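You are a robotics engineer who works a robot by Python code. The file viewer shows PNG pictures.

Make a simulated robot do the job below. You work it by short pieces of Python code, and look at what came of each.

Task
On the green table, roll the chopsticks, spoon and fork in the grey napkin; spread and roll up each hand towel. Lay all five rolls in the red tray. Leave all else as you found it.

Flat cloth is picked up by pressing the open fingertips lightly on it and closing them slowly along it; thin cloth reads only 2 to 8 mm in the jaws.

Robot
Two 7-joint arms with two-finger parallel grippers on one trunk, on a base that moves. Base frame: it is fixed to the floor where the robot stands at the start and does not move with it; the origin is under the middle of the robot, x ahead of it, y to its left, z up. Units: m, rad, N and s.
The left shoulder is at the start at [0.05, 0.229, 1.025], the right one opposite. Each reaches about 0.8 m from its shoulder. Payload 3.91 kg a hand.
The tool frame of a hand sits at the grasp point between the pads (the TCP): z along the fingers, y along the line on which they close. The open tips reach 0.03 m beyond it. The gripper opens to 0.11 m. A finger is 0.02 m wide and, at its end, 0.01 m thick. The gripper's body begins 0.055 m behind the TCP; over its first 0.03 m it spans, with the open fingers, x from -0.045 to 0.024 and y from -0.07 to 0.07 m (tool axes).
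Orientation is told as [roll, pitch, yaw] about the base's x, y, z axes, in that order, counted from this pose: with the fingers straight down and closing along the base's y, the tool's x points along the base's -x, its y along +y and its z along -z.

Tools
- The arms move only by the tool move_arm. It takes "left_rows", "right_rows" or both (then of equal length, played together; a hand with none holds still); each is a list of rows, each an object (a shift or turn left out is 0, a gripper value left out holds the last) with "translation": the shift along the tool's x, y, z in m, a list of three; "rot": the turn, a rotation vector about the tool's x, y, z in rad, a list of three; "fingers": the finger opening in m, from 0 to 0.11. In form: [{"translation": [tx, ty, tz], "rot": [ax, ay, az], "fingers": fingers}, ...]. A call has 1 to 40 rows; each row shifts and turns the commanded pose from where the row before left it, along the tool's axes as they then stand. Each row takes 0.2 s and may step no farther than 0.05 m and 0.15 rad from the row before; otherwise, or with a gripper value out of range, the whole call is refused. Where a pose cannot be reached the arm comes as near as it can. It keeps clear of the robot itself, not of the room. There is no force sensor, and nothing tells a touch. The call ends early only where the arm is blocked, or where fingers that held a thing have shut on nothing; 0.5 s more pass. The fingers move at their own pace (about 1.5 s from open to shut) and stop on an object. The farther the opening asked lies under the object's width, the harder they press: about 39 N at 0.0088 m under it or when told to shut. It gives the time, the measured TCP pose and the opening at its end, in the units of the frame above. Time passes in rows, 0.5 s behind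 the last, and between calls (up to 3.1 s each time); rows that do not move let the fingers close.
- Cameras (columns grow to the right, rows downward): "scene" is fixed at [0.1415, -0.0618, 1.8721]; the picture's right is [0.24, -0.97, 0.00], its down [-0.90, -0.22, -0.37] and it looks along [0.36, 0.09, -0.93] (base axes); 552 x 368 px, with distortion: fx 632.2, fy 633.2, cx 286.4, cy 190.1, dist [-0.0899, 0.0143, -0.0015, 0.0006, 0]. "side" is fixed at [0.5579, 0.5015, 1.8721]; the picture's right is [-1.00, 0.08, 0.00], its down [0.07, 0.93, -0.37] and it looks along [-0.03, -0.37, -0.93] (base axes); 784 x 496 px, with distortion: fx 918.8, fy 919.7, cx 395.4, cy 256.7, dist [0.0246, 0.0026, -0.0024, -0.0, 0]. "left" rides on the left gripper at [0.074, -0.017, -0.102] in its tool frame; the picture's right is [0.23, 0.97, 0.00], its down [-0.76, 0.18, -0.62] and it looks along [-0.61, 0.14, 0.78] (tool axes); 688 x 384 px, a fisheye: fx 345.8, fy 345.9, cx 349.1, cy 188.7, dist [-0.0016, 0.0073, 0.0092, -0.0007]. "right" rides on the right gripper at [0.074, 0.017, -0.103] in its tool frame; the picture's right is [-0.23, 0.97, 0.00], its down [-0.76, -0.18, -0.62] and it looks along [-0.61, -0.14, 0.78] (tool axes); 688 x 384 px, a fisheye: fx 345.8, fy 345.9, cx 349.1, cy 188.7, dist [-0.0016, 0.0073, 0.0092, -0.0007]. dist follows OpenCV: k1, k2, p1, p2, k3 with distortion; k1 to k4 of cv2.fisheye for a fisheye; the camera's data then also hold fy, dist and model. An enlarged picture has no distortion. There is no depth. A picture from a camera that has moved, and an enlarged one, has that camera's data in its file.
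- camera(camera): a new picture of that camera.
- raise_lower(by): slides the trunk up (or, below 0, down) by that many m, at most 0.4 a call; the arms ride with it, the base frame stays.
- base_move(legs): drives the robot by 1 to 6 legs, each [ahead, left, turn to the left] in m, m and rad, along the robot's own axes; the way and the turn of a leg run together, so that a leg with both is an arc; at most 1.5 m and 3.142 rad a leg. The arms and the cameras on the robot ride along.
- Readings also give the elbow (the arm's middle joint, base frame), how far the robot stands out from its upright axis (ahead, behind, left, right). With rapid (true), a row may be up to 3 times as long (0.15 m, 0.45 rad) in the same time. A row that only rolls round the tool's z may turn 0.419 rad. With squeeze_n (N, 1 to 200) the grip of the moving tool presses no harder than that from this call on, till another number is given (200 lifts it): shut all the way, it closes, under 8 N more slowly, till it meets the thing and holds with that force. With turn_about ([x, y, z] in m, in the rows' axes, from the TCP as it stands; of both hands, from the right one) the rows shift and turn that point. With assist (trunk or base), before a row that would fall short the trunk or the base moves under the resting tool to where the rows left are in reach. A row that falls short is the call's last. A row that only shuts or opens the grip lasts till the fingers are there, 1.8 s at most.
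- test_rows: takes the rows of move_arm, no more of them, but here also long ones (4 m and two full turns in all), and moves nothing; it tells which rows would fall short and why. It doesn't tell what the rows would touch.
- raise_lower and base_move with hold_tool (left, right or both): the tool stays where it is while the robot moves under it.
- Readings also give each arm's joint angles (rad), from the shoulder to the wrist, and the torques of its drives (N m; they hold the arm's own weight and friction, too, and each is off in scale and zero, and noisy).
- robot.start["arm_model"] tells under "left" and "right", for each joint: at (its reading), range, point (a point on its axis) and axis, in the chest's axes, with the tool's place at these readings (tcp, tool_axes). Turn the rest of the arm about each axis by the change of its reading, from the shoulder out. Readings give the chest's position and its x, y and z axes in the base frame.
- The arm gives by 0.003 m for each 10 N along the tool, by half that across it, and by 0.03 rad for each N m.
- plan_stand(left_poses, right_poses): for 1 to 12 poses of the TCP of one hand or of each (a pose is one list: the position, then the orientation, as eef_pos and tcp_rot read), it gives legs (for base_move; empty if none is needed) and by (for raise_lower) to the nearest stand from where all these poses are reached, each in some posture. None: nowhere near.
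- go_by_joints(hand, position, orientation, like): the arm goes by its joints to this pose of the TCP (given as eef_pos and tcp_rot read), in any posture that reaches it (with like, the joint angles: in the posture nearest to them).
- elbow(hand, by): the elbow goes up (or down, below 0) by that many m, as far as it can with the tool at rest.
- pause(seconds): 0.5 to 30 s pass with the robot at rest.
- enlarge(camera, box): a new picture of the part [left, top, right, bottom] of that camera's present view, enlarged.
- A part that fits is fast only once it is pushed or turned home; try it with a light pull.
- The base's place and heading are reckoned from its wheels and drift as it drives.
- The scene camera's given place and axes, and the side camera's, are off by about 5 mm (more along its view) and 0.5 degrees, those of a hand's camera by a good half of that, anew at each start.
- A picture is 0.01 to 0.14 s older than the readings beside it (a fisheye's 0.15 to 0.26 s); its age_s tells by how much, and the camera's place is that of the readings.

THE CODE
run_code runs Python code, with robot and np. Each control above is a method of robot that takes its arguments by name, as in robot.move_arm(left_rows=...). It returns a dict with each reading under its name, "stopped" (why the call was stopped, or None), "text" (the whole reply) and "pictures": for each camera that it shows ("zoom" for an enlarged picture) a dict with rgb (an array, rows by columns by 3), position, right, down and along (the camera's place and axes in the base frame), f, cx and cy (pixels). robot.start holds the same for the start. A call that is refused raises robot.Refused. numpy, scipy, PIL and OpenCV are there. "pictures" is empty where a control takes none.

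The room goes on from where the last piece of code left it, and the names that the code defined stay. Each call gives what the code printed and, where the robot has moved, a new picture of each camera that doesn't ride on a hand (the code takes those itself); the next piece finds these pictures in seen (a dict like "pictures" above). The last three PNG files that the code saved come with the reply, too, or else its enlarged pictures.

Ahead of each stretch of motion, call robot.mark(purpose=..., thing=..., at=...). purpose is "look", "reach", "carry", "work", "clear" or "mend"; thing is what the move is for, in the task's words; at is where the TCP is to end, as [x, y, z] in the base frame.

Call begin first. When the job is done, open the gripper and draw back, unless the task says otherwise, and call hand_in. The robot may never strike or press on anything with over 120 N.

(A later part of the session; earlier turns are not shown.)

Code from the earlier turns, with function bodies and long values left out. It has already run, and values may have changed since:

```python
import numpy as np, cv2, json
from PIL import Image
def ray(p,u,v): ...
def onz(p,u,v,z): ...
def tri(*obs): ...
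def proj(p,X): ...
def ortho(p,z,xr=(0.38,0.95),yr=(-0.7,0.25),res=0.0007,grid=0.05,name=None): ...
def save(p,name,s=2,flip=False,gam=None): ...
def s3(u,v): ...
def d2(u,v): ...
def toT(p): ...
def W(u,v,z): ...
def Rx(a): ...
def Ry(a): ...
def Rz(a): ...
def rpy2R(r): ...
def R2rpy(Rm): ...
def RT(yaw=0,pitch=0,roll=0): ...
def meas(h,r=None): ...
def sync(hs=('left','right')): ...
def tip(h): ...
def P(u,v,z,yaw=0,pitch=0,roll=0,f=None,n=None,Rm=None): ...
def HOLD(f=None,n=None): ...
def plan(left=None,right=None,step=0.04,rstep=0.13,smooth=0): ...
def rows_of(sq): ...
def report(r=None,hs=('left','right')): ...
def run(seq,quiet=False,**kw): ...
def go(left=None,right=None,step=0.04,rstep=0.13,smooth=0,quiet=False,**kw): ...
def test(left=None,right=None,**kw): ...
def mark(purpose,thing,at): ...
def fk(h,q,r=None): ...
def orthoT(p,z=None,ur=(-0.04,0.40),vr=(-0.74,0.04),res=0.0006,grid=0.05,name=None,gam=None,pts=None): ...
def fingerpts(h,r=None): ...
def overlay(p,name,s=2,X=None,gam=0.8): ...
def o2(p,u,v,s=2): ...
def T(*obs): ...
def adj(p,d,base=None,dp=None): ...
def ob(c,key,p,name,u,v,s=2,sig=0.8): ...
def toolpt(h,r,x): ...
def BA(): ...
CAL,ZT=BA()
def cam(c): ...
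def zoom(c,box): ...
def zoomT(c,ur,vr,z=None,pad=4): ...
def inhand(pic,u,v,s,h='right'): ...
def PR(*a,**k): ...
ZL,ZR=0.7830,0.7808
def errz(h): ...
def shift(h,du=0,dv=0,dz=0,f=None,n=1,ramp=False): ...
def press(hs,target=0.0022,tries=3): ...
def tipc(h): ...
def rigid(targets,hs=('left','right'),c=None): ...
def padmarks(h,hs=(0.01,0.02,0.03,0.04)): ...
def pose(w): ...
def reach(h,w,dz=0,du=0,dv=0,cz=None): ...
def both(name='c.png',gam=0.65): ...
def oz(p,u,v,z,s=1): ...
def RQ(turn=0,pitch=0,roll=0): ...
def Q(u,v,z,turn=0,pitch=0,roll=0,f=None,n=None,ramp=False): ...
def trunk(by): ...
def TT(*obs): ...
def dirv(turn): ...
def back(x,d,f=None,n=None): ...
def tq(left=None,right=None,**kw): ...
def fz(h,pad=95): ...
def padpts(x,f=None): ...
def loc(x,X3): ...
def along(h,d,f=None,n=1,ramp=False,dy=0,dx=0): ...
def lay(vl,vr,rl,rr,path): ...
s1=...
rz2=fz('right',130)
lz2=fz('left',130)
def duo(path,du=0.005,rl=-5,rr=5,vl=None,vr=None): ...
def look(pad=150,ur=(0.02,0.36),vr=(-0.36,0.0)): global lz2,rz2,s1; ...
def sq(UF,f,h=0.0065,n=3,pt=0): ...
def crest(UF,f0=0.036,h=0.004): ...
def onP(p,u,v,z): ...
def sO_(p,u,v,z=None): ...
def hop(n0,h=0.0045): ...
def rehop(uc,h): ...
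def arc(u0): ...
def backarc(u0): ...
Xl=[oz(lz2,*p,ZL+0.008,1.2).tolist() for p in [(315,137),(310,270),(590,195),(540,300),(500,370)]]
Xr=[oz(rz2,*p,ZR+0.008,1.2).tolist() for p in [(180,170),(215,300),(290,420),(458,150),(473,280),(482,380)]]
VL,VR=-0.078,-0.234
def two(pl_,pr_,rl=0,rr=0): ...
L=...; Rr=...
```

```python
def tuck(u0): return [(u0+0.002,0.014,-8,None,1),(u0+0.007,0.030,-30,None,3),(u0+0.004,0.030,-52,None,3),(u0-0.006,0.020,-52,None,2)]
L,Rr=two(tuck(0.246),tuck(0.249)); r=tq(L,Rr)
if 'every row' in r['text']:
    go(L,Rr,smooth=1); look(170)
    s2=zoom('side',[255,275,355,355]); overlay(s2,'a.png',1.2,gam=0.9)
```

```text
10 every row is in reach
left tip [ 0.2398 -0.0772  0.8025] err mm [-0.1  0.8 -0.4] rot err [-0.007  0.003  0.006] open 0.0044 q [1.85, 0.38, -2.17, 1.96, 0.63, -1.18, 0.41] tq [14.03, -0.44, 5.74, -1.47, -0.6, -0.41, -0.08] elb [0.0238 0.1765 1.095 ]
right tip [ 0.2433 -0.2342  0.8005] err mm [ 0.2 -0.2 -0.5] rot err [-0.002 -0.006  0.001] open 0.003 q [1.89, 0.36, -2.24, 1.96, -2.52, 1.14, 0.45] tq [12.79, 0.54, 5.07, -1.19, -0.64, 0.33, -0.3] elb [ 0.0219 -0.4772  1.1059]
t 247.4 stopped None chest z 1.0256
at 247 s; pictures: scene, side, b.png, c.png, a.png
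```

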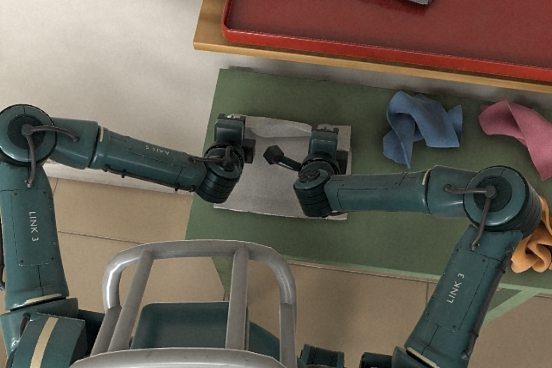

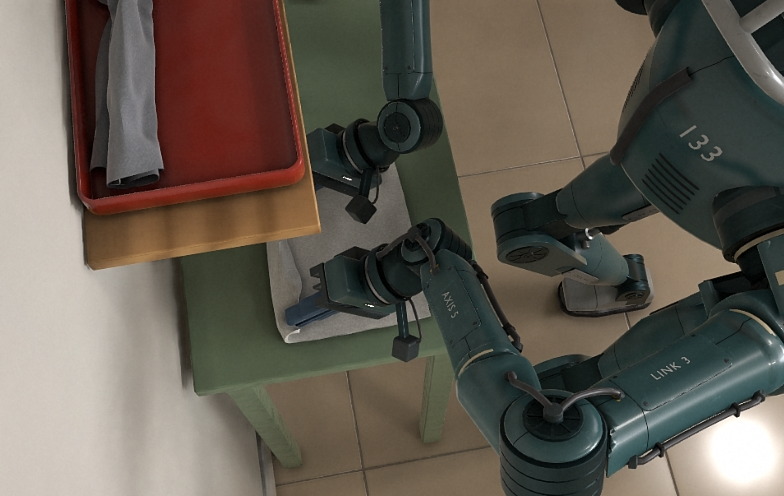

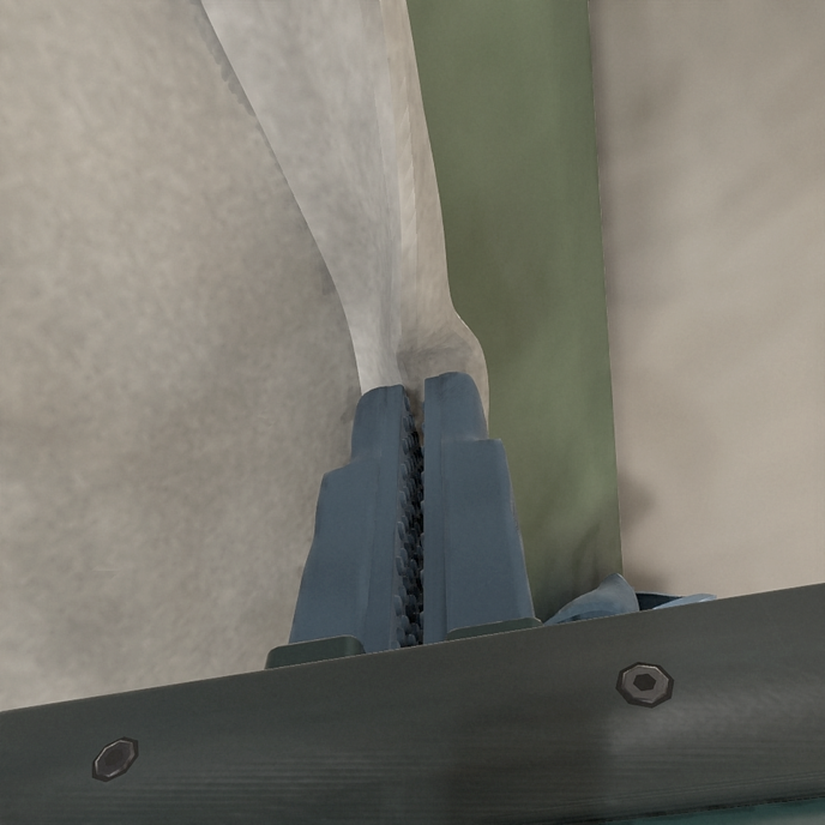

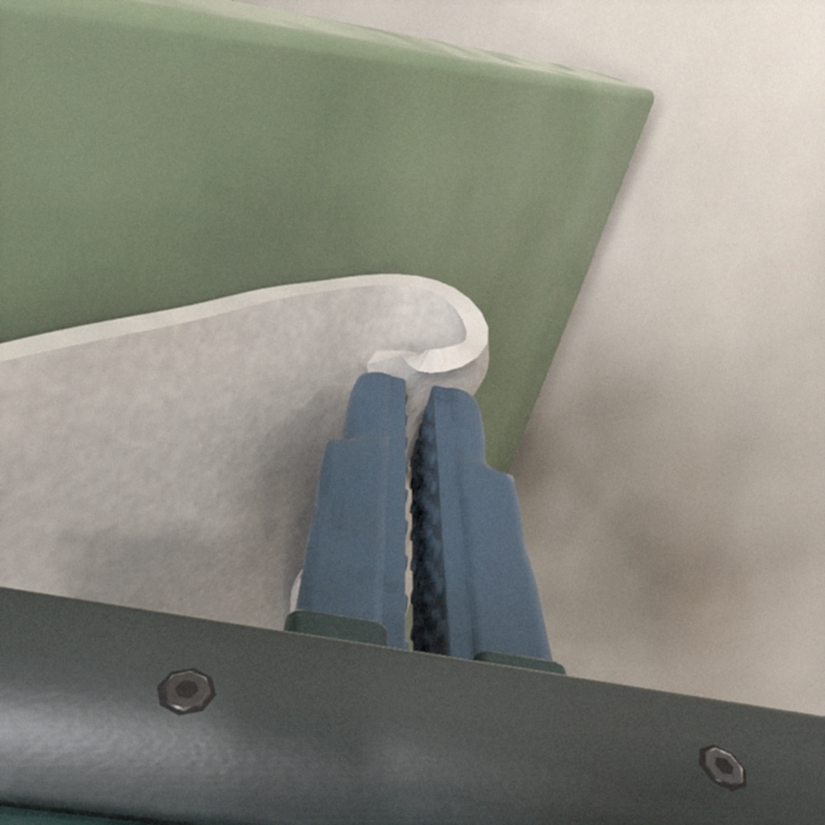

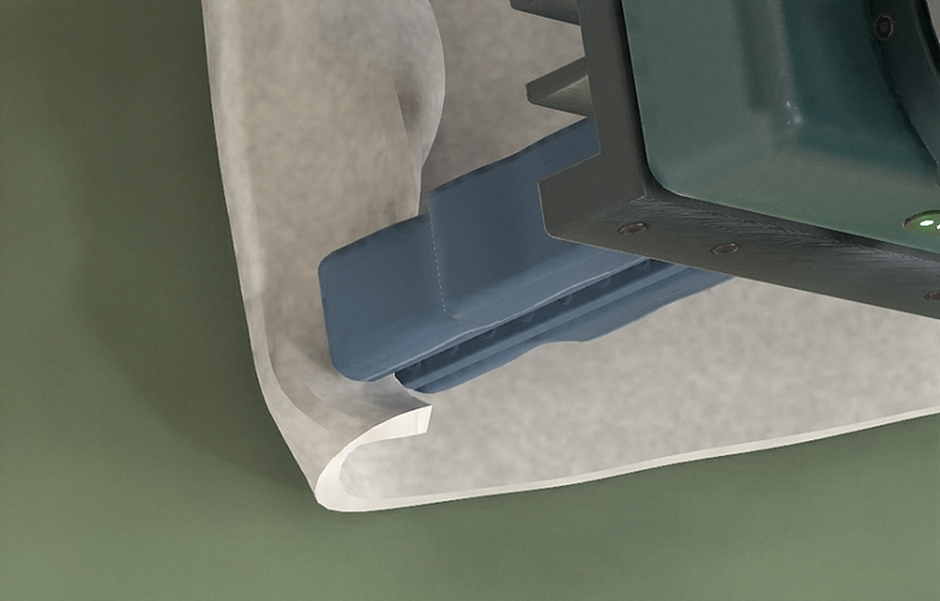

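```python
orthoT(s1,ZT+0.01,(0.15,0.32),(-0.32,-0.02),0.0003,0.02,name='d.png',gam=0.9)
def t2(u0): return [(u0-0.014,0.017,-53,None,1),(u0-0.036,0.017,-54,None,3)]
L,Rr=two(t2(0.246),t2(0.249)); go(L,Rr); look(190)
s2=zoom('side',[255,255,375,355]); overlay(s2,'c2.png',1.05,gam=0.9)
def stack(names,out,ax=1):
    ims=[np.array(Image.open(n).convert('RGB')) for n in names]; k=1-ax; m=max(i.shape[k] for i in ims)
    ims=[np.pad(i,[(0,m-i.shape[0]) if k==0 else (0,0),(0,m-i.shape[1]) if k==1 else (0,0),(0,0)]) for i in ims]
    Image.fromarray(np.concatenate(ims,ax)).save(out)
orthoT(s1,ZT+0.01,(0.15,0.32),(-0.32,-0.02),0.0003,0.02,name='e.png',gam=0.9)
stack(['b.png','c.png'],'bc.png'); stack(['d.png','e.png'],'de.png',0); stack(['c2.png'],'c3.png')
```

```text
left tip [ 0.2091 -0.0769  0.7995] err mm [-0.9  1.  -0.4] rot err [-0.001  0.001  0.006] open 0.0044 q [1.84, 0.37, -2.2, 2.07, 0.55, -1.29, 0.51] tq [13.8, 0.59, 5.43, -1.07, -0.62, -0.39, -0.09] elb [0.0247 0.1744 1.093 ]
right tip [ 0.2134 -0.2344  0.7976] err mm [ 0.4 -0.5 -0.2] rot err [ 0.    -0.001  0.005] open 0.0032 q [1.87, 0.37, -2.24, 2.07, -2.6, 1.24, 0.53] tq [11.89, 0.2, 4.96, -0.23, -0.58, 0.35, -0.26] elb [ 0.0226 -0.4803  1.101 ]
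t 248.7 stopped None chest z 1.0262
at 249 s; pictures: scene, side, bc.png, de.png, c3.png
```

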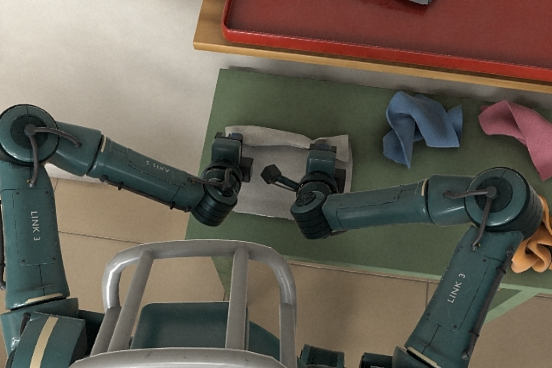

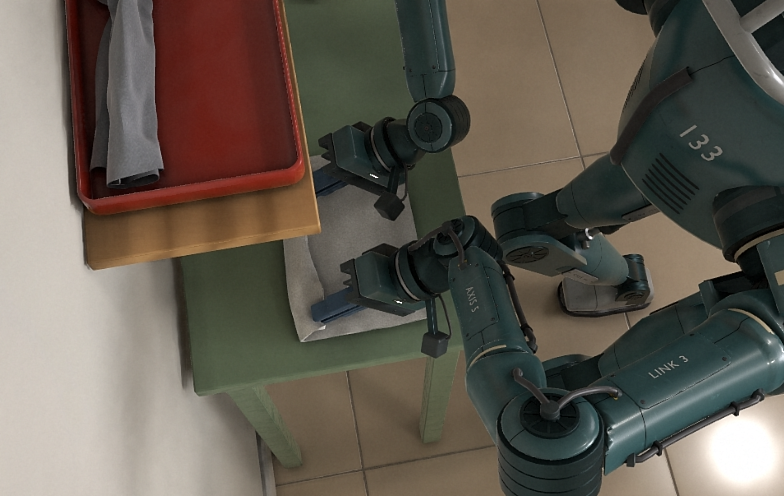

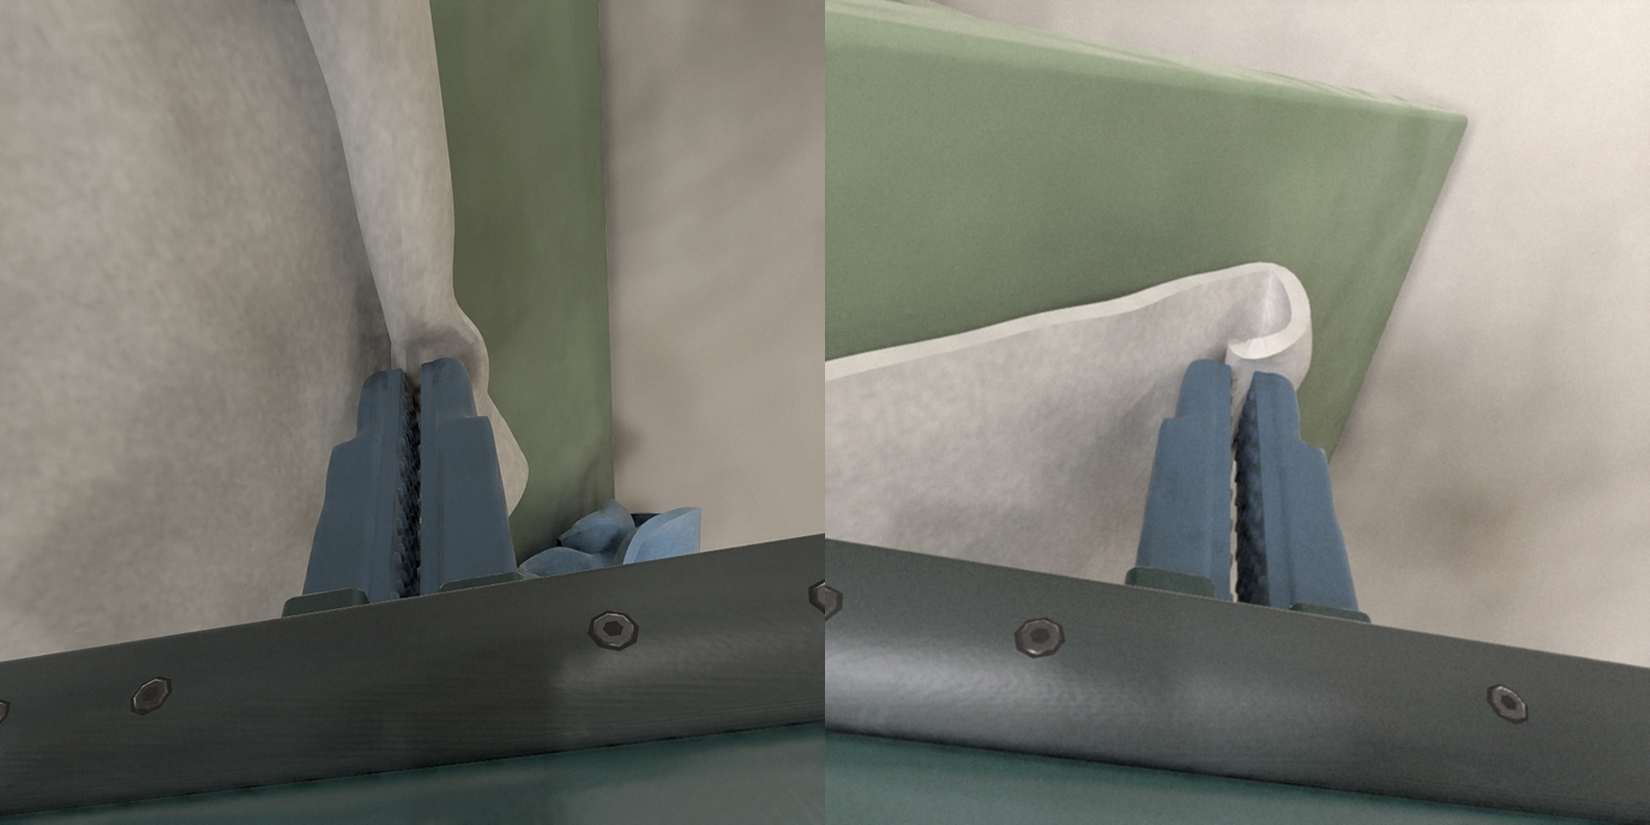

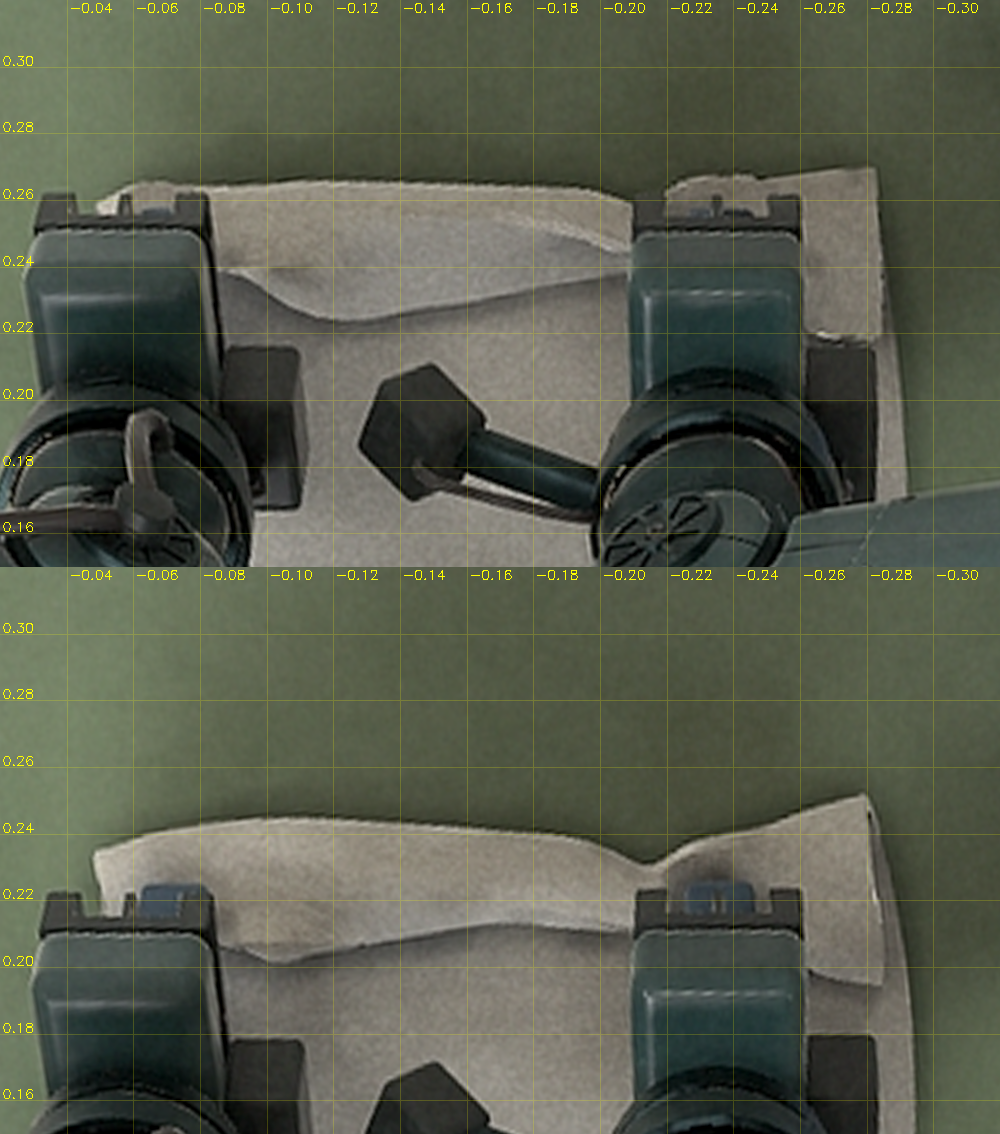

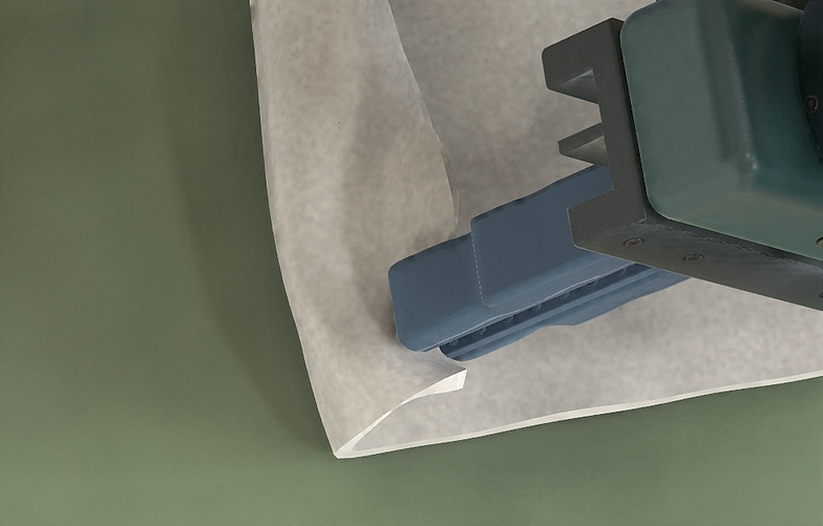

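```python
def rel(u0): return [(u0-0.002,0.0175,-52,0.013,1),(u0-0.016,0.018,-48,0.013,2),(u0-0.026,0.022,-40,0.016,1),(u0-0.025,0.04,-20,0.03,2),(u0+0.008,0.045,-3,0.06,2)]
L,Rr=two(rel(0.210),rel(0.213)); go(L,Rr,squeeze_n=200); look(170)
```

```text
left tip [ 0.2173 -0.0777  0.827 ] err mm [-0.6  0.5 -1. ] rot err [-0.005  0.001  0.003] open 0.0602 q [1.85, 0.33, -1.93, 1.39, 1.85, -1.34, -0.58] tq [16.45, 0.67, 5.68, -1.75, -0.17, 0.05, 0.02] elb [0.0273 0.159  1.1011]
right tip [ 0.2212 -0.2341  0.8261] err mm [0.2 0.  0.3] rot err [-0.005 -0.     0.005] open 0.0602 q [1.89, 0.32, -2.0, 1.38, -1.25, 1.3, -0.61] tq [15.56, 1.71, 5.31, -1.43, -0.22, -0.17, -0.23] elb [ 0.0252 -0.4614  1.1109]
t 251.2 stopped None chest z 1.0247
at 251 s; pictures: scene, side, a.png, b.png, c.png
```

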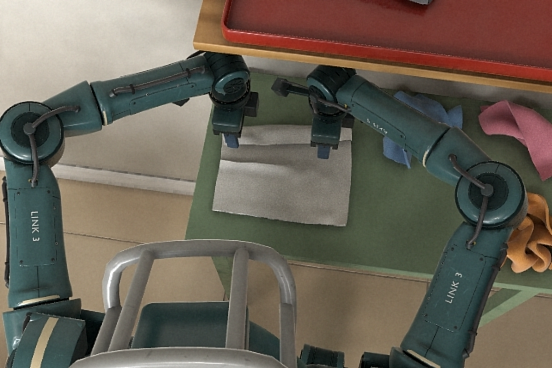

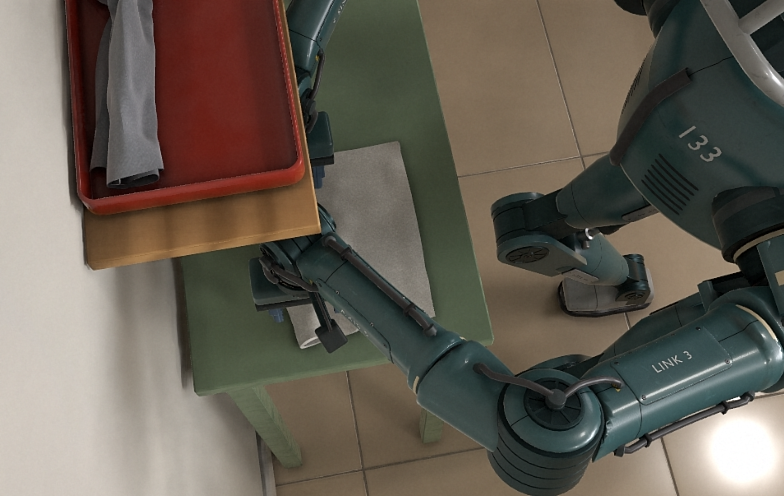

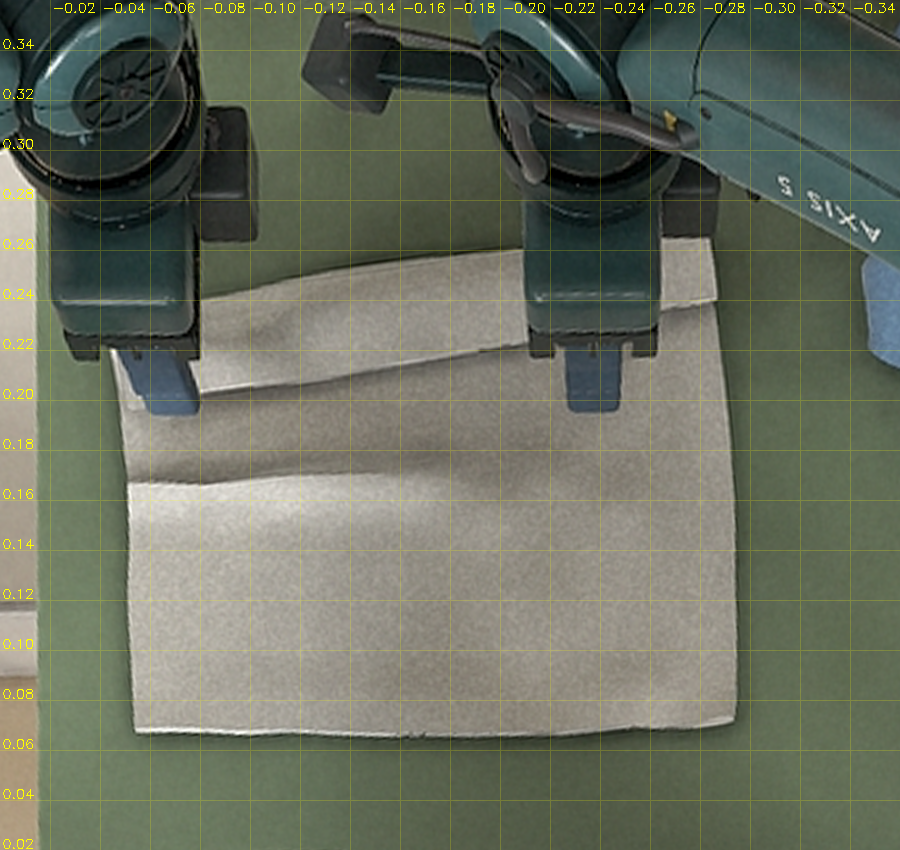

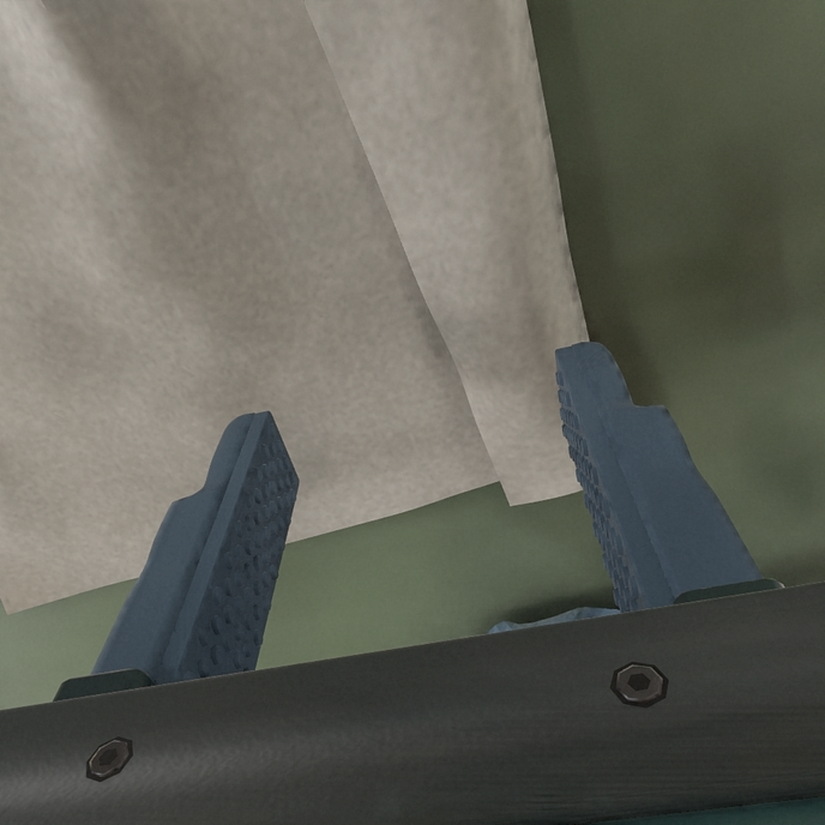

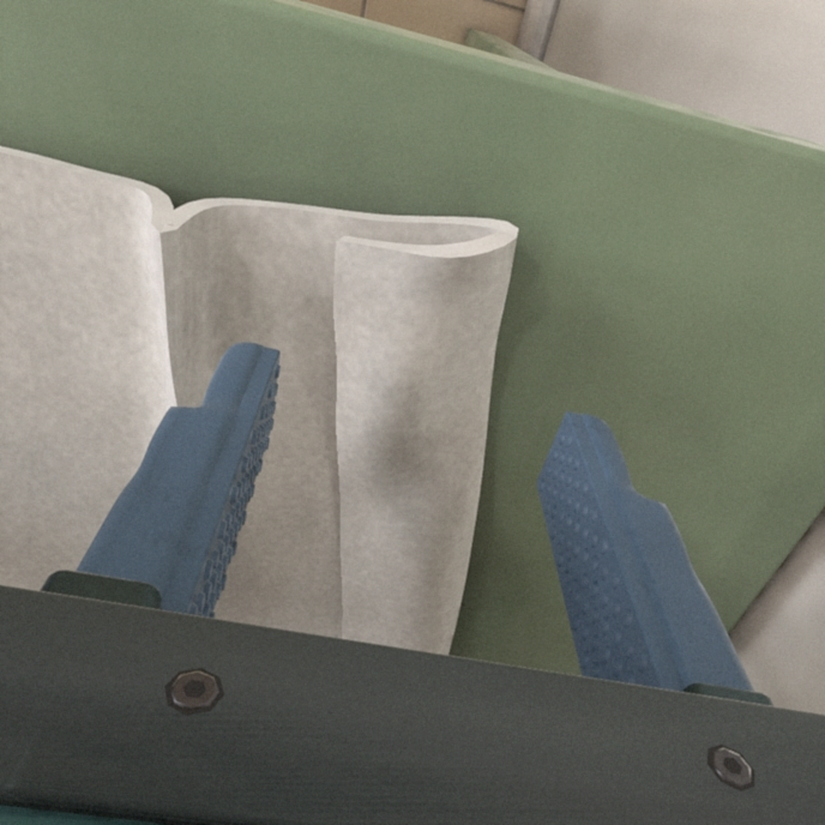

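```python
VL,VR=-0.090,-0.257
mark('reach','white hand towel',W(0.088,VR,0.815))
L,Rr=two([(0.15,0.048,0,0.04,2),(0.092,0.03,0,0.031,2),(0.087,0.016,0,0.031,1)],[(0.15,0.048,0,0.04,2),(0.094,0.03,0,0.031,2),(0.089,0.016,0,0.031,1)]); go(L,Rr,smooth=1); look(150)
```

```text
left tip [ 0.0866 -0.0893  0.7983] err mm [-0.4  0.8 -0.7] rot err [-0.002 -0.     0.002] open 0.031 q [1.91, 0.42, -1.97, 1.9, 1.79, -1.23, -0.19] tq [12.8, -0.06, 6.07, -1.63, 0.03, -0.13, -0.05] elb [0.0137 0.1866 1.114 ]
right tip [ 0.0892 -0.2581  0.7965] err mm [ 0.2 -0.9 -0.3] rot err [-0.005 -0.     0.005] open 0.031 q [1.98, 0.52, -2.08, 1.96, -1.34, 1.18, -0.27] tq [11.95, 0.56, 5.74, -1.18, -0.03, 0.13, -0.3] elb [-0.0033 -0.521   1.127 ]
t 252.7 stopped None chest z 1.0254
at 253 s; pictures: scene, side, a.png, b.png, c.png
```

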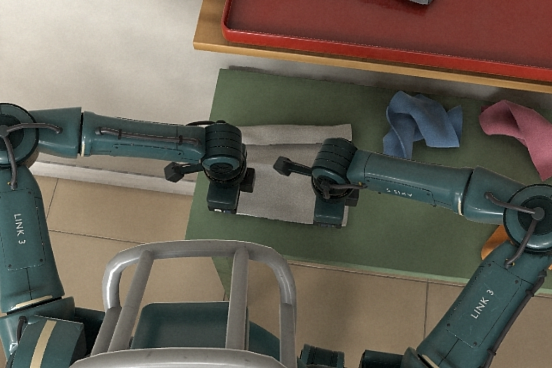

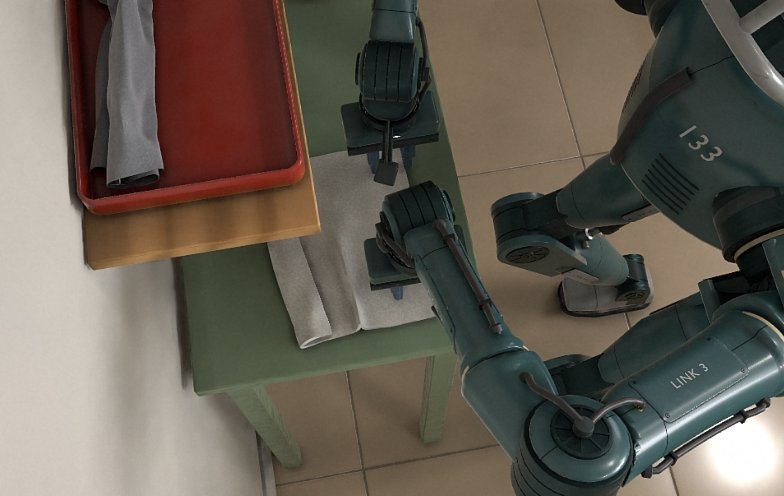

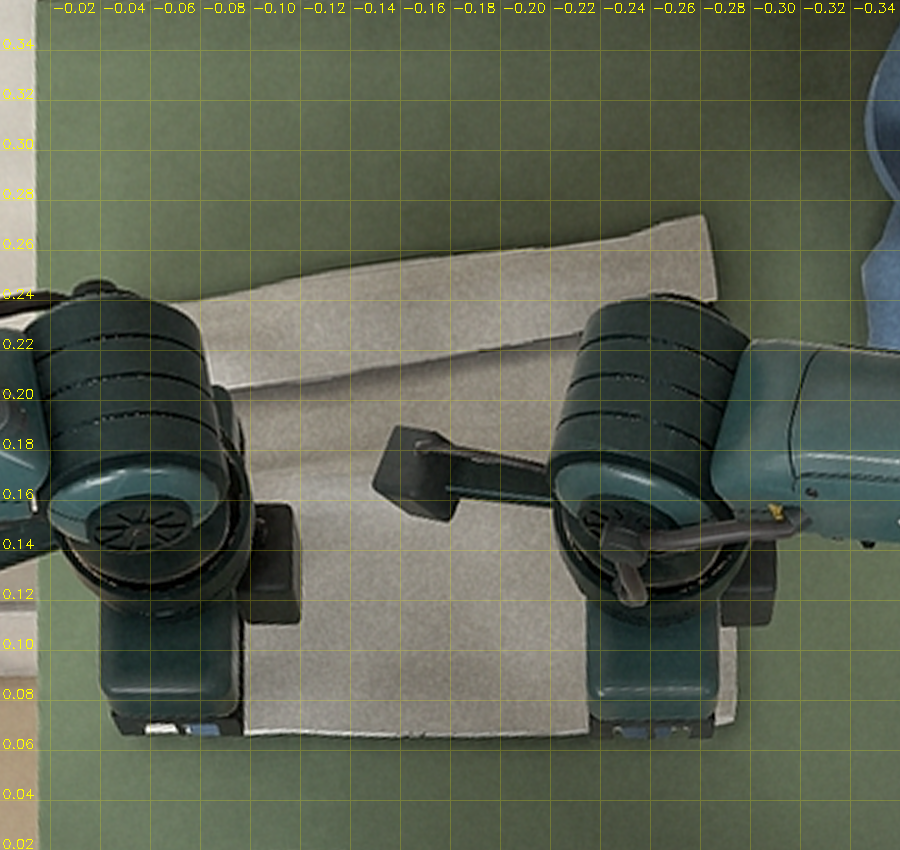

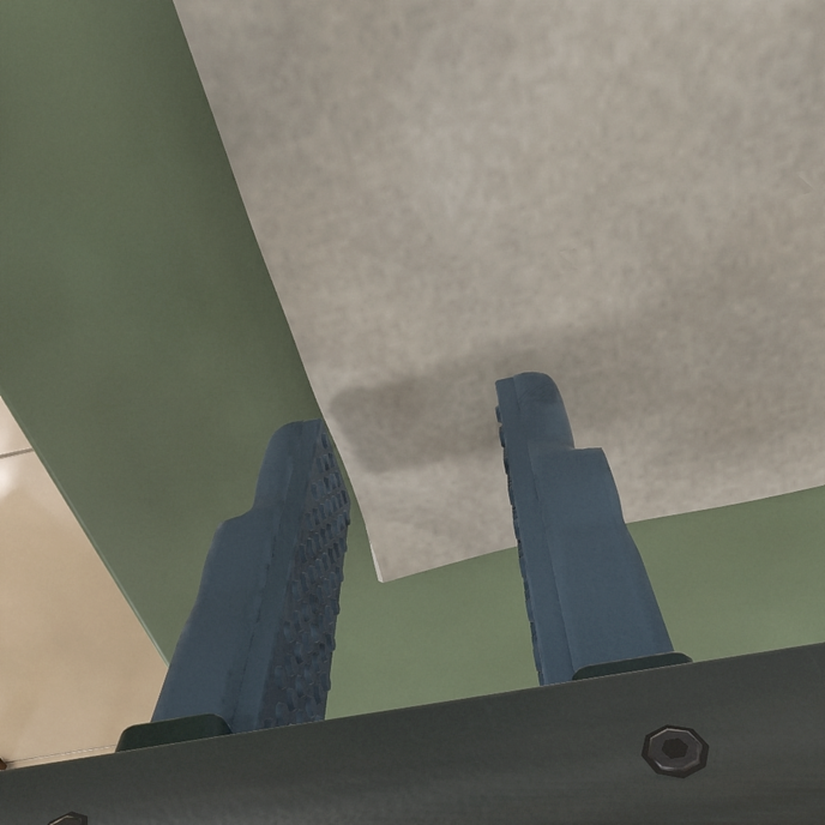

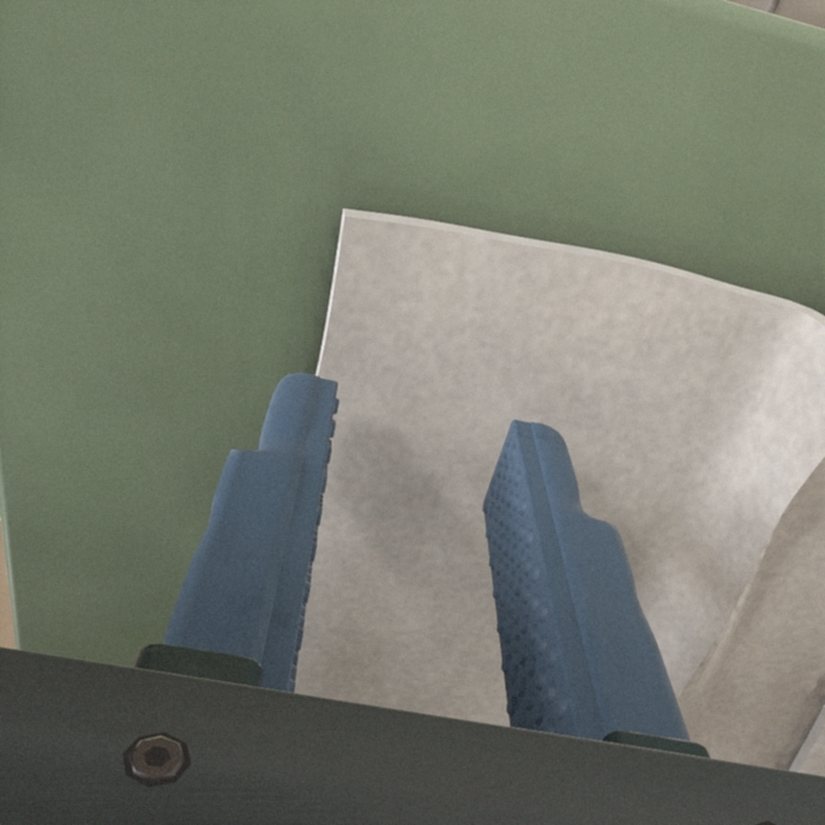

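```python
hl=[oz(lz2,*p,ZL+0.004,1.2) for p in [(345,215),(321,370)]]; hr=[oz(rz2,*p,ZR+0.004,1.2) for p in [(280,320),(323,420),(358,510)]]; print(hl,hr)
ul=hl[1][0]+0.0035+0.0155; ur=hr[1][0]+0.0035+0.0155
L,Rr=two([(ul,0.0003,0.1,0.031,3),(ul,0.0003,0.1,0.031,1),(ul,0.0003,0.1,0,1)],[(ur,-0.0003,0.4,0.031,3),(ur,-0.0003,0.4,0.031,1),(ur,-0.0003,0.4,0,1)]); go(L,Rr,squeeze_n=22); look(150); print(ul,ur)
```

```text
[array([ 0.0669, -0.0553,  0.787 ]), array([ 0.0674, -0.084 ,  0.787 ])] [array([ 0.069 , -0.234 ,  0.7848]), array([ 0.0706, -0.2558,  0.7848]), array([ 0.0714, -0.2788,  0.7848])]
left tip [ 0.0861 -0.0906  0.7859] err mm [-0.3 -0.4  2.6] rot err [-0.007 -0.     0.007] open 0.0032 q [1.88, 0.42, -1.98, 1.9, 1.76, -1.21, -0.18] tq [10.5, 0.31, 3.68, -1.07, -0.09, -0.25, -0.02] elb [0.0166 0.1853 1.1048]
right tip [ 0.0905 -0.2572  0.7839] err mm [ 0.7 -0.1  3.4] rot err [-0.003 -0.005  0.003] open 0.0046 q [1.95, 0.51, -2.09, 1.95, -1.36, 1.16, -0.27] tq [9.96, 0.29, 3.12, -0.07, 0.04, 0.33, -0.21] elb [ 0.     -0.5183  1.1191]
t 255.8 stopped None chest z 1.0254
0.0864 0.0896
at 256 s; pictures: scene, side, a.png, b.png, c.png
```

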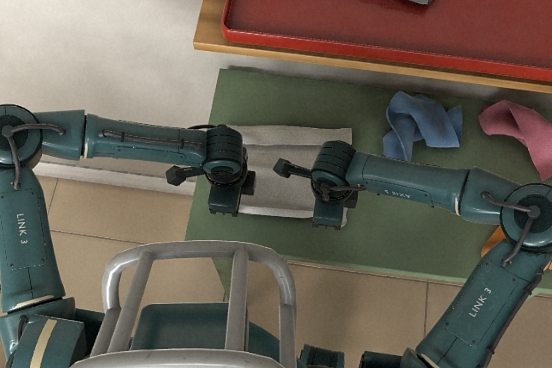

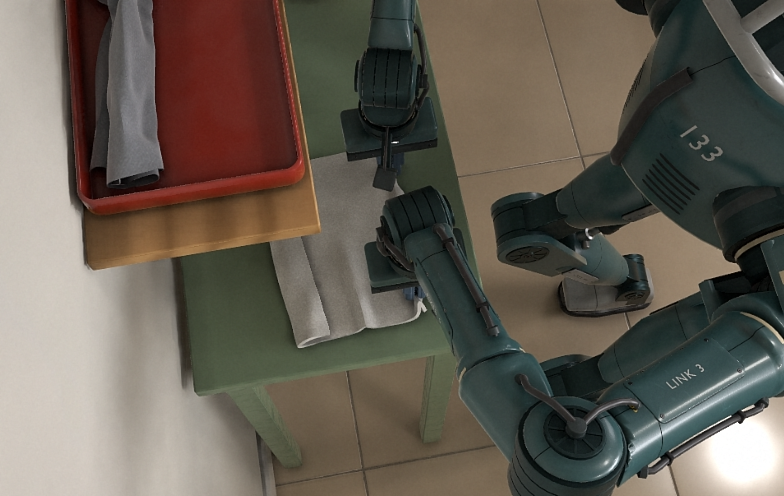

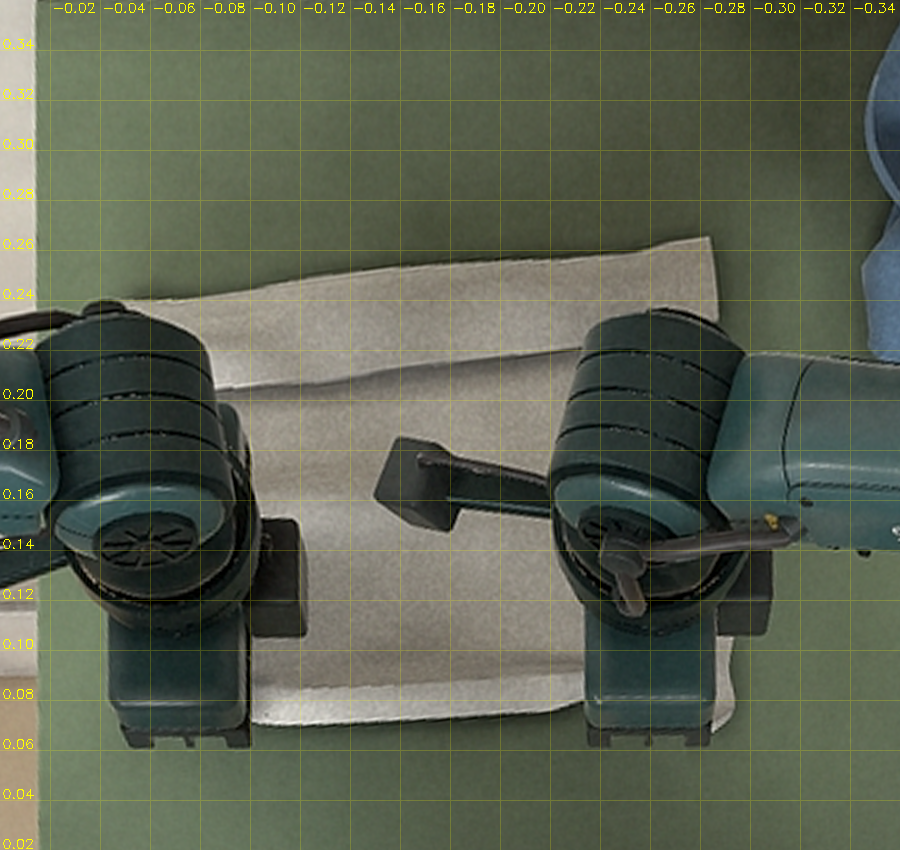

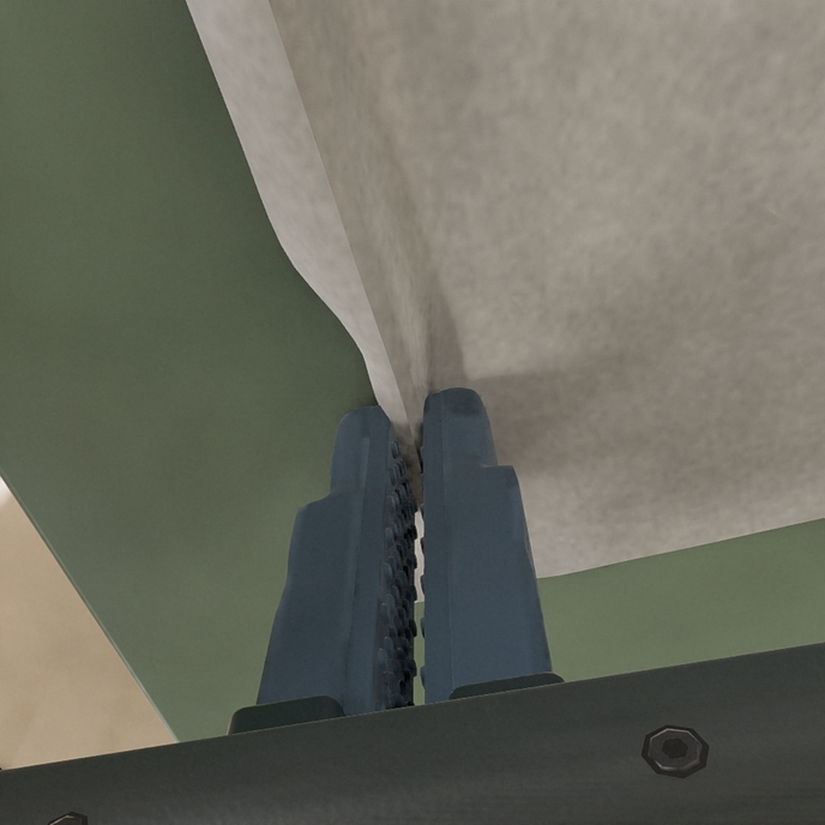

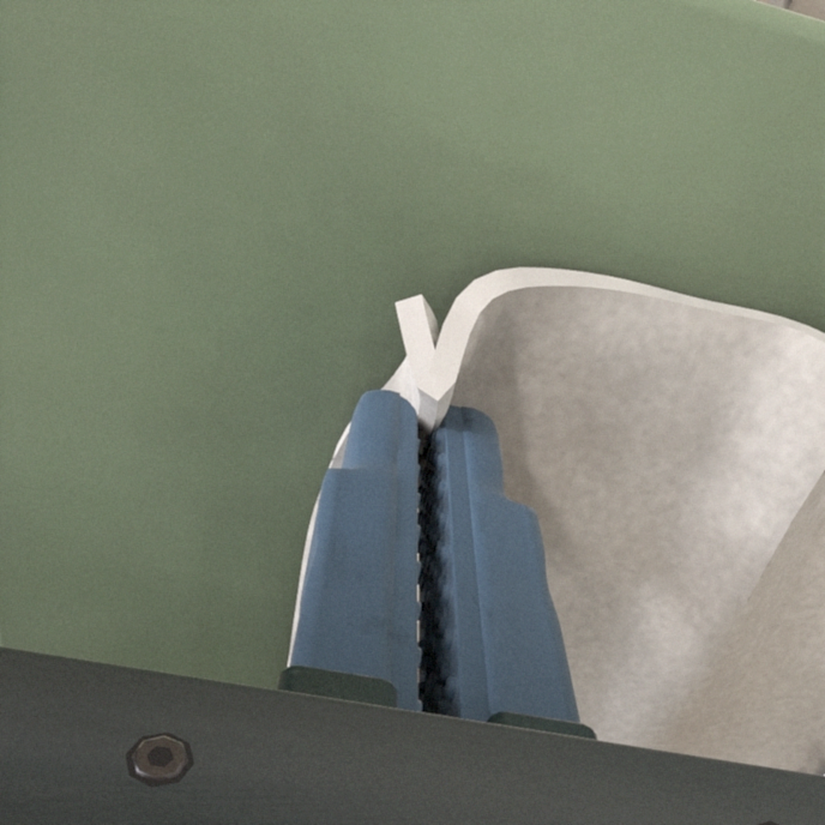

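```python
mark('work','white hand towel',W(0.26,VR,0.84))
def over(o): return [(0.078+o,0.010,0,None,1),(0.03+o,0.014,-2,None,3),(0.022+o,0.032,-2,None,1),(0.05+o,0.055,0,None,2),(0.14+o,0.056,2,None,4),(0.222+o,0.048,5,None,4)]
L,Rr=two(over(0),over(0.002)); r=tq(L,Rr)
if 'every row' in r['text']:
    go(L,Rr,smooth=1); look(200)
```

```text
15 every row is in reach
left tip [ 0.2209 -0.0902  0.8307] err mm [-1.2 -0.1 -0.3] rot err [-0.004 -0.002 -0.   ] open 0.0032 q [1.81, 0.23, -1.91, 1.18, 1.96, -1.46, -0.7] tq [17.08, 1.93, 4.54, -2.2, -0.36, -0.44, 0.01] elb [0.0362 0.1279 1.0911]
right tip [ 0.2235 -0.2565  0.8293] err mm [-0.5  0.5  0.5] rot err [ 0.002 -0.     0.005] open 0.0046 q [1.85, 0.32, -1.98, 1.23, -1.14, 1.43, -0.76] tq [15.99, 2.29, 4.39, -1.91, -0.4, 0.32, -0.14] elb [ 0.0285 -0.4608  1.0999]
t 259.3 stopped None chest z 1.0247
at 259 s; pictures: scene, side, a.png, b.png, c.png
```

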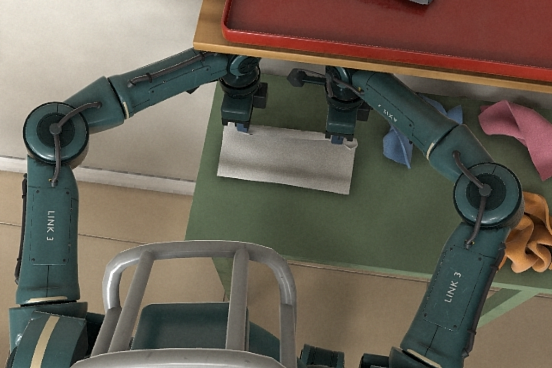

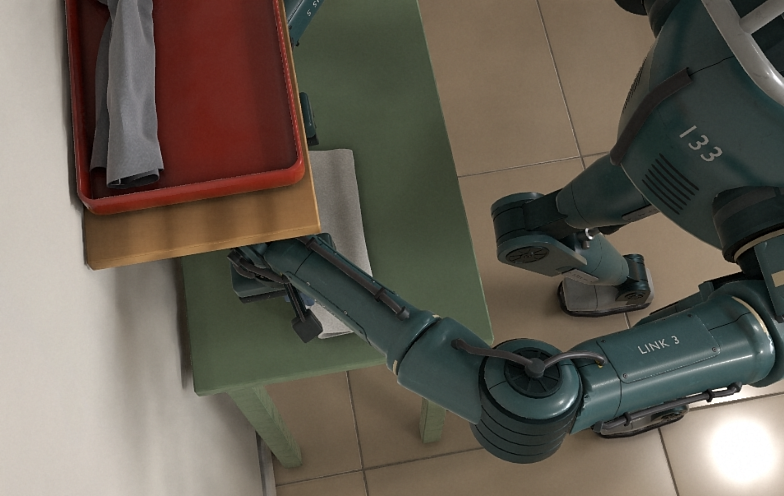

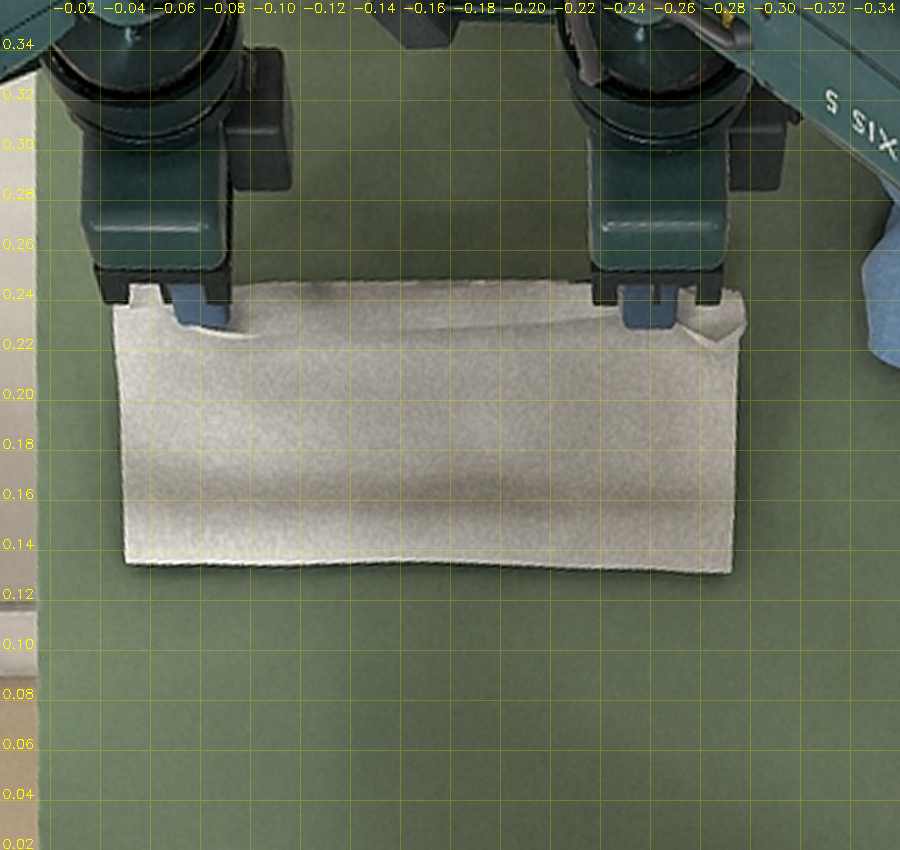

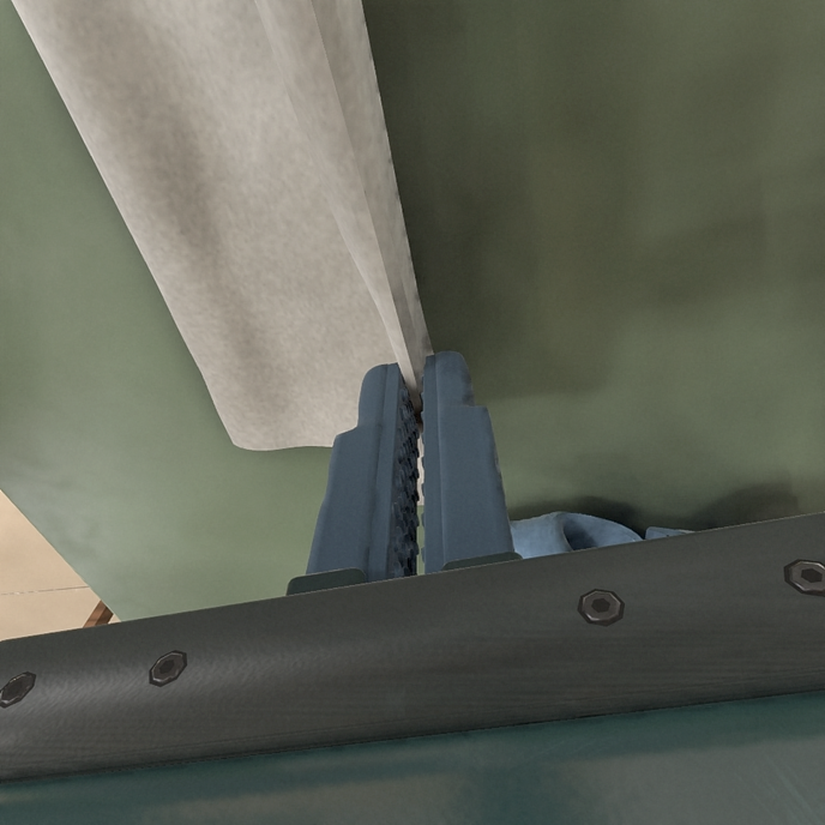

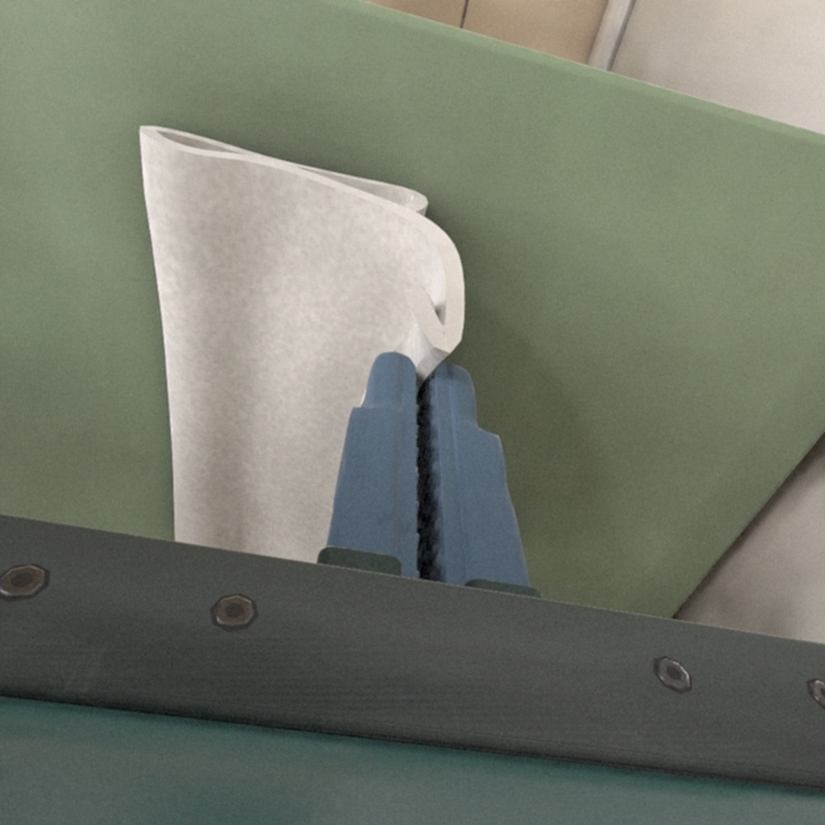

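```python
print(oz(lz2,427,202,ZL+0.01,1.2),oz(lz2,142,128,ZL+0.01,1.2))
lz3=zoomT('left',(0.12,0.24),(-0.09,-0.04),0.795); overlay(lz3,'b.png',1.4)
s2=zoom('side',[285,300,385,355]); overlay(s2,'a.png',1.4,gam=0.9)
```

```text
[ 0.213  -0.0528  0.793 ] [ 0.1345 -0.0537  0.793 ]
at 259 s; pictures: b.png, a.png
```

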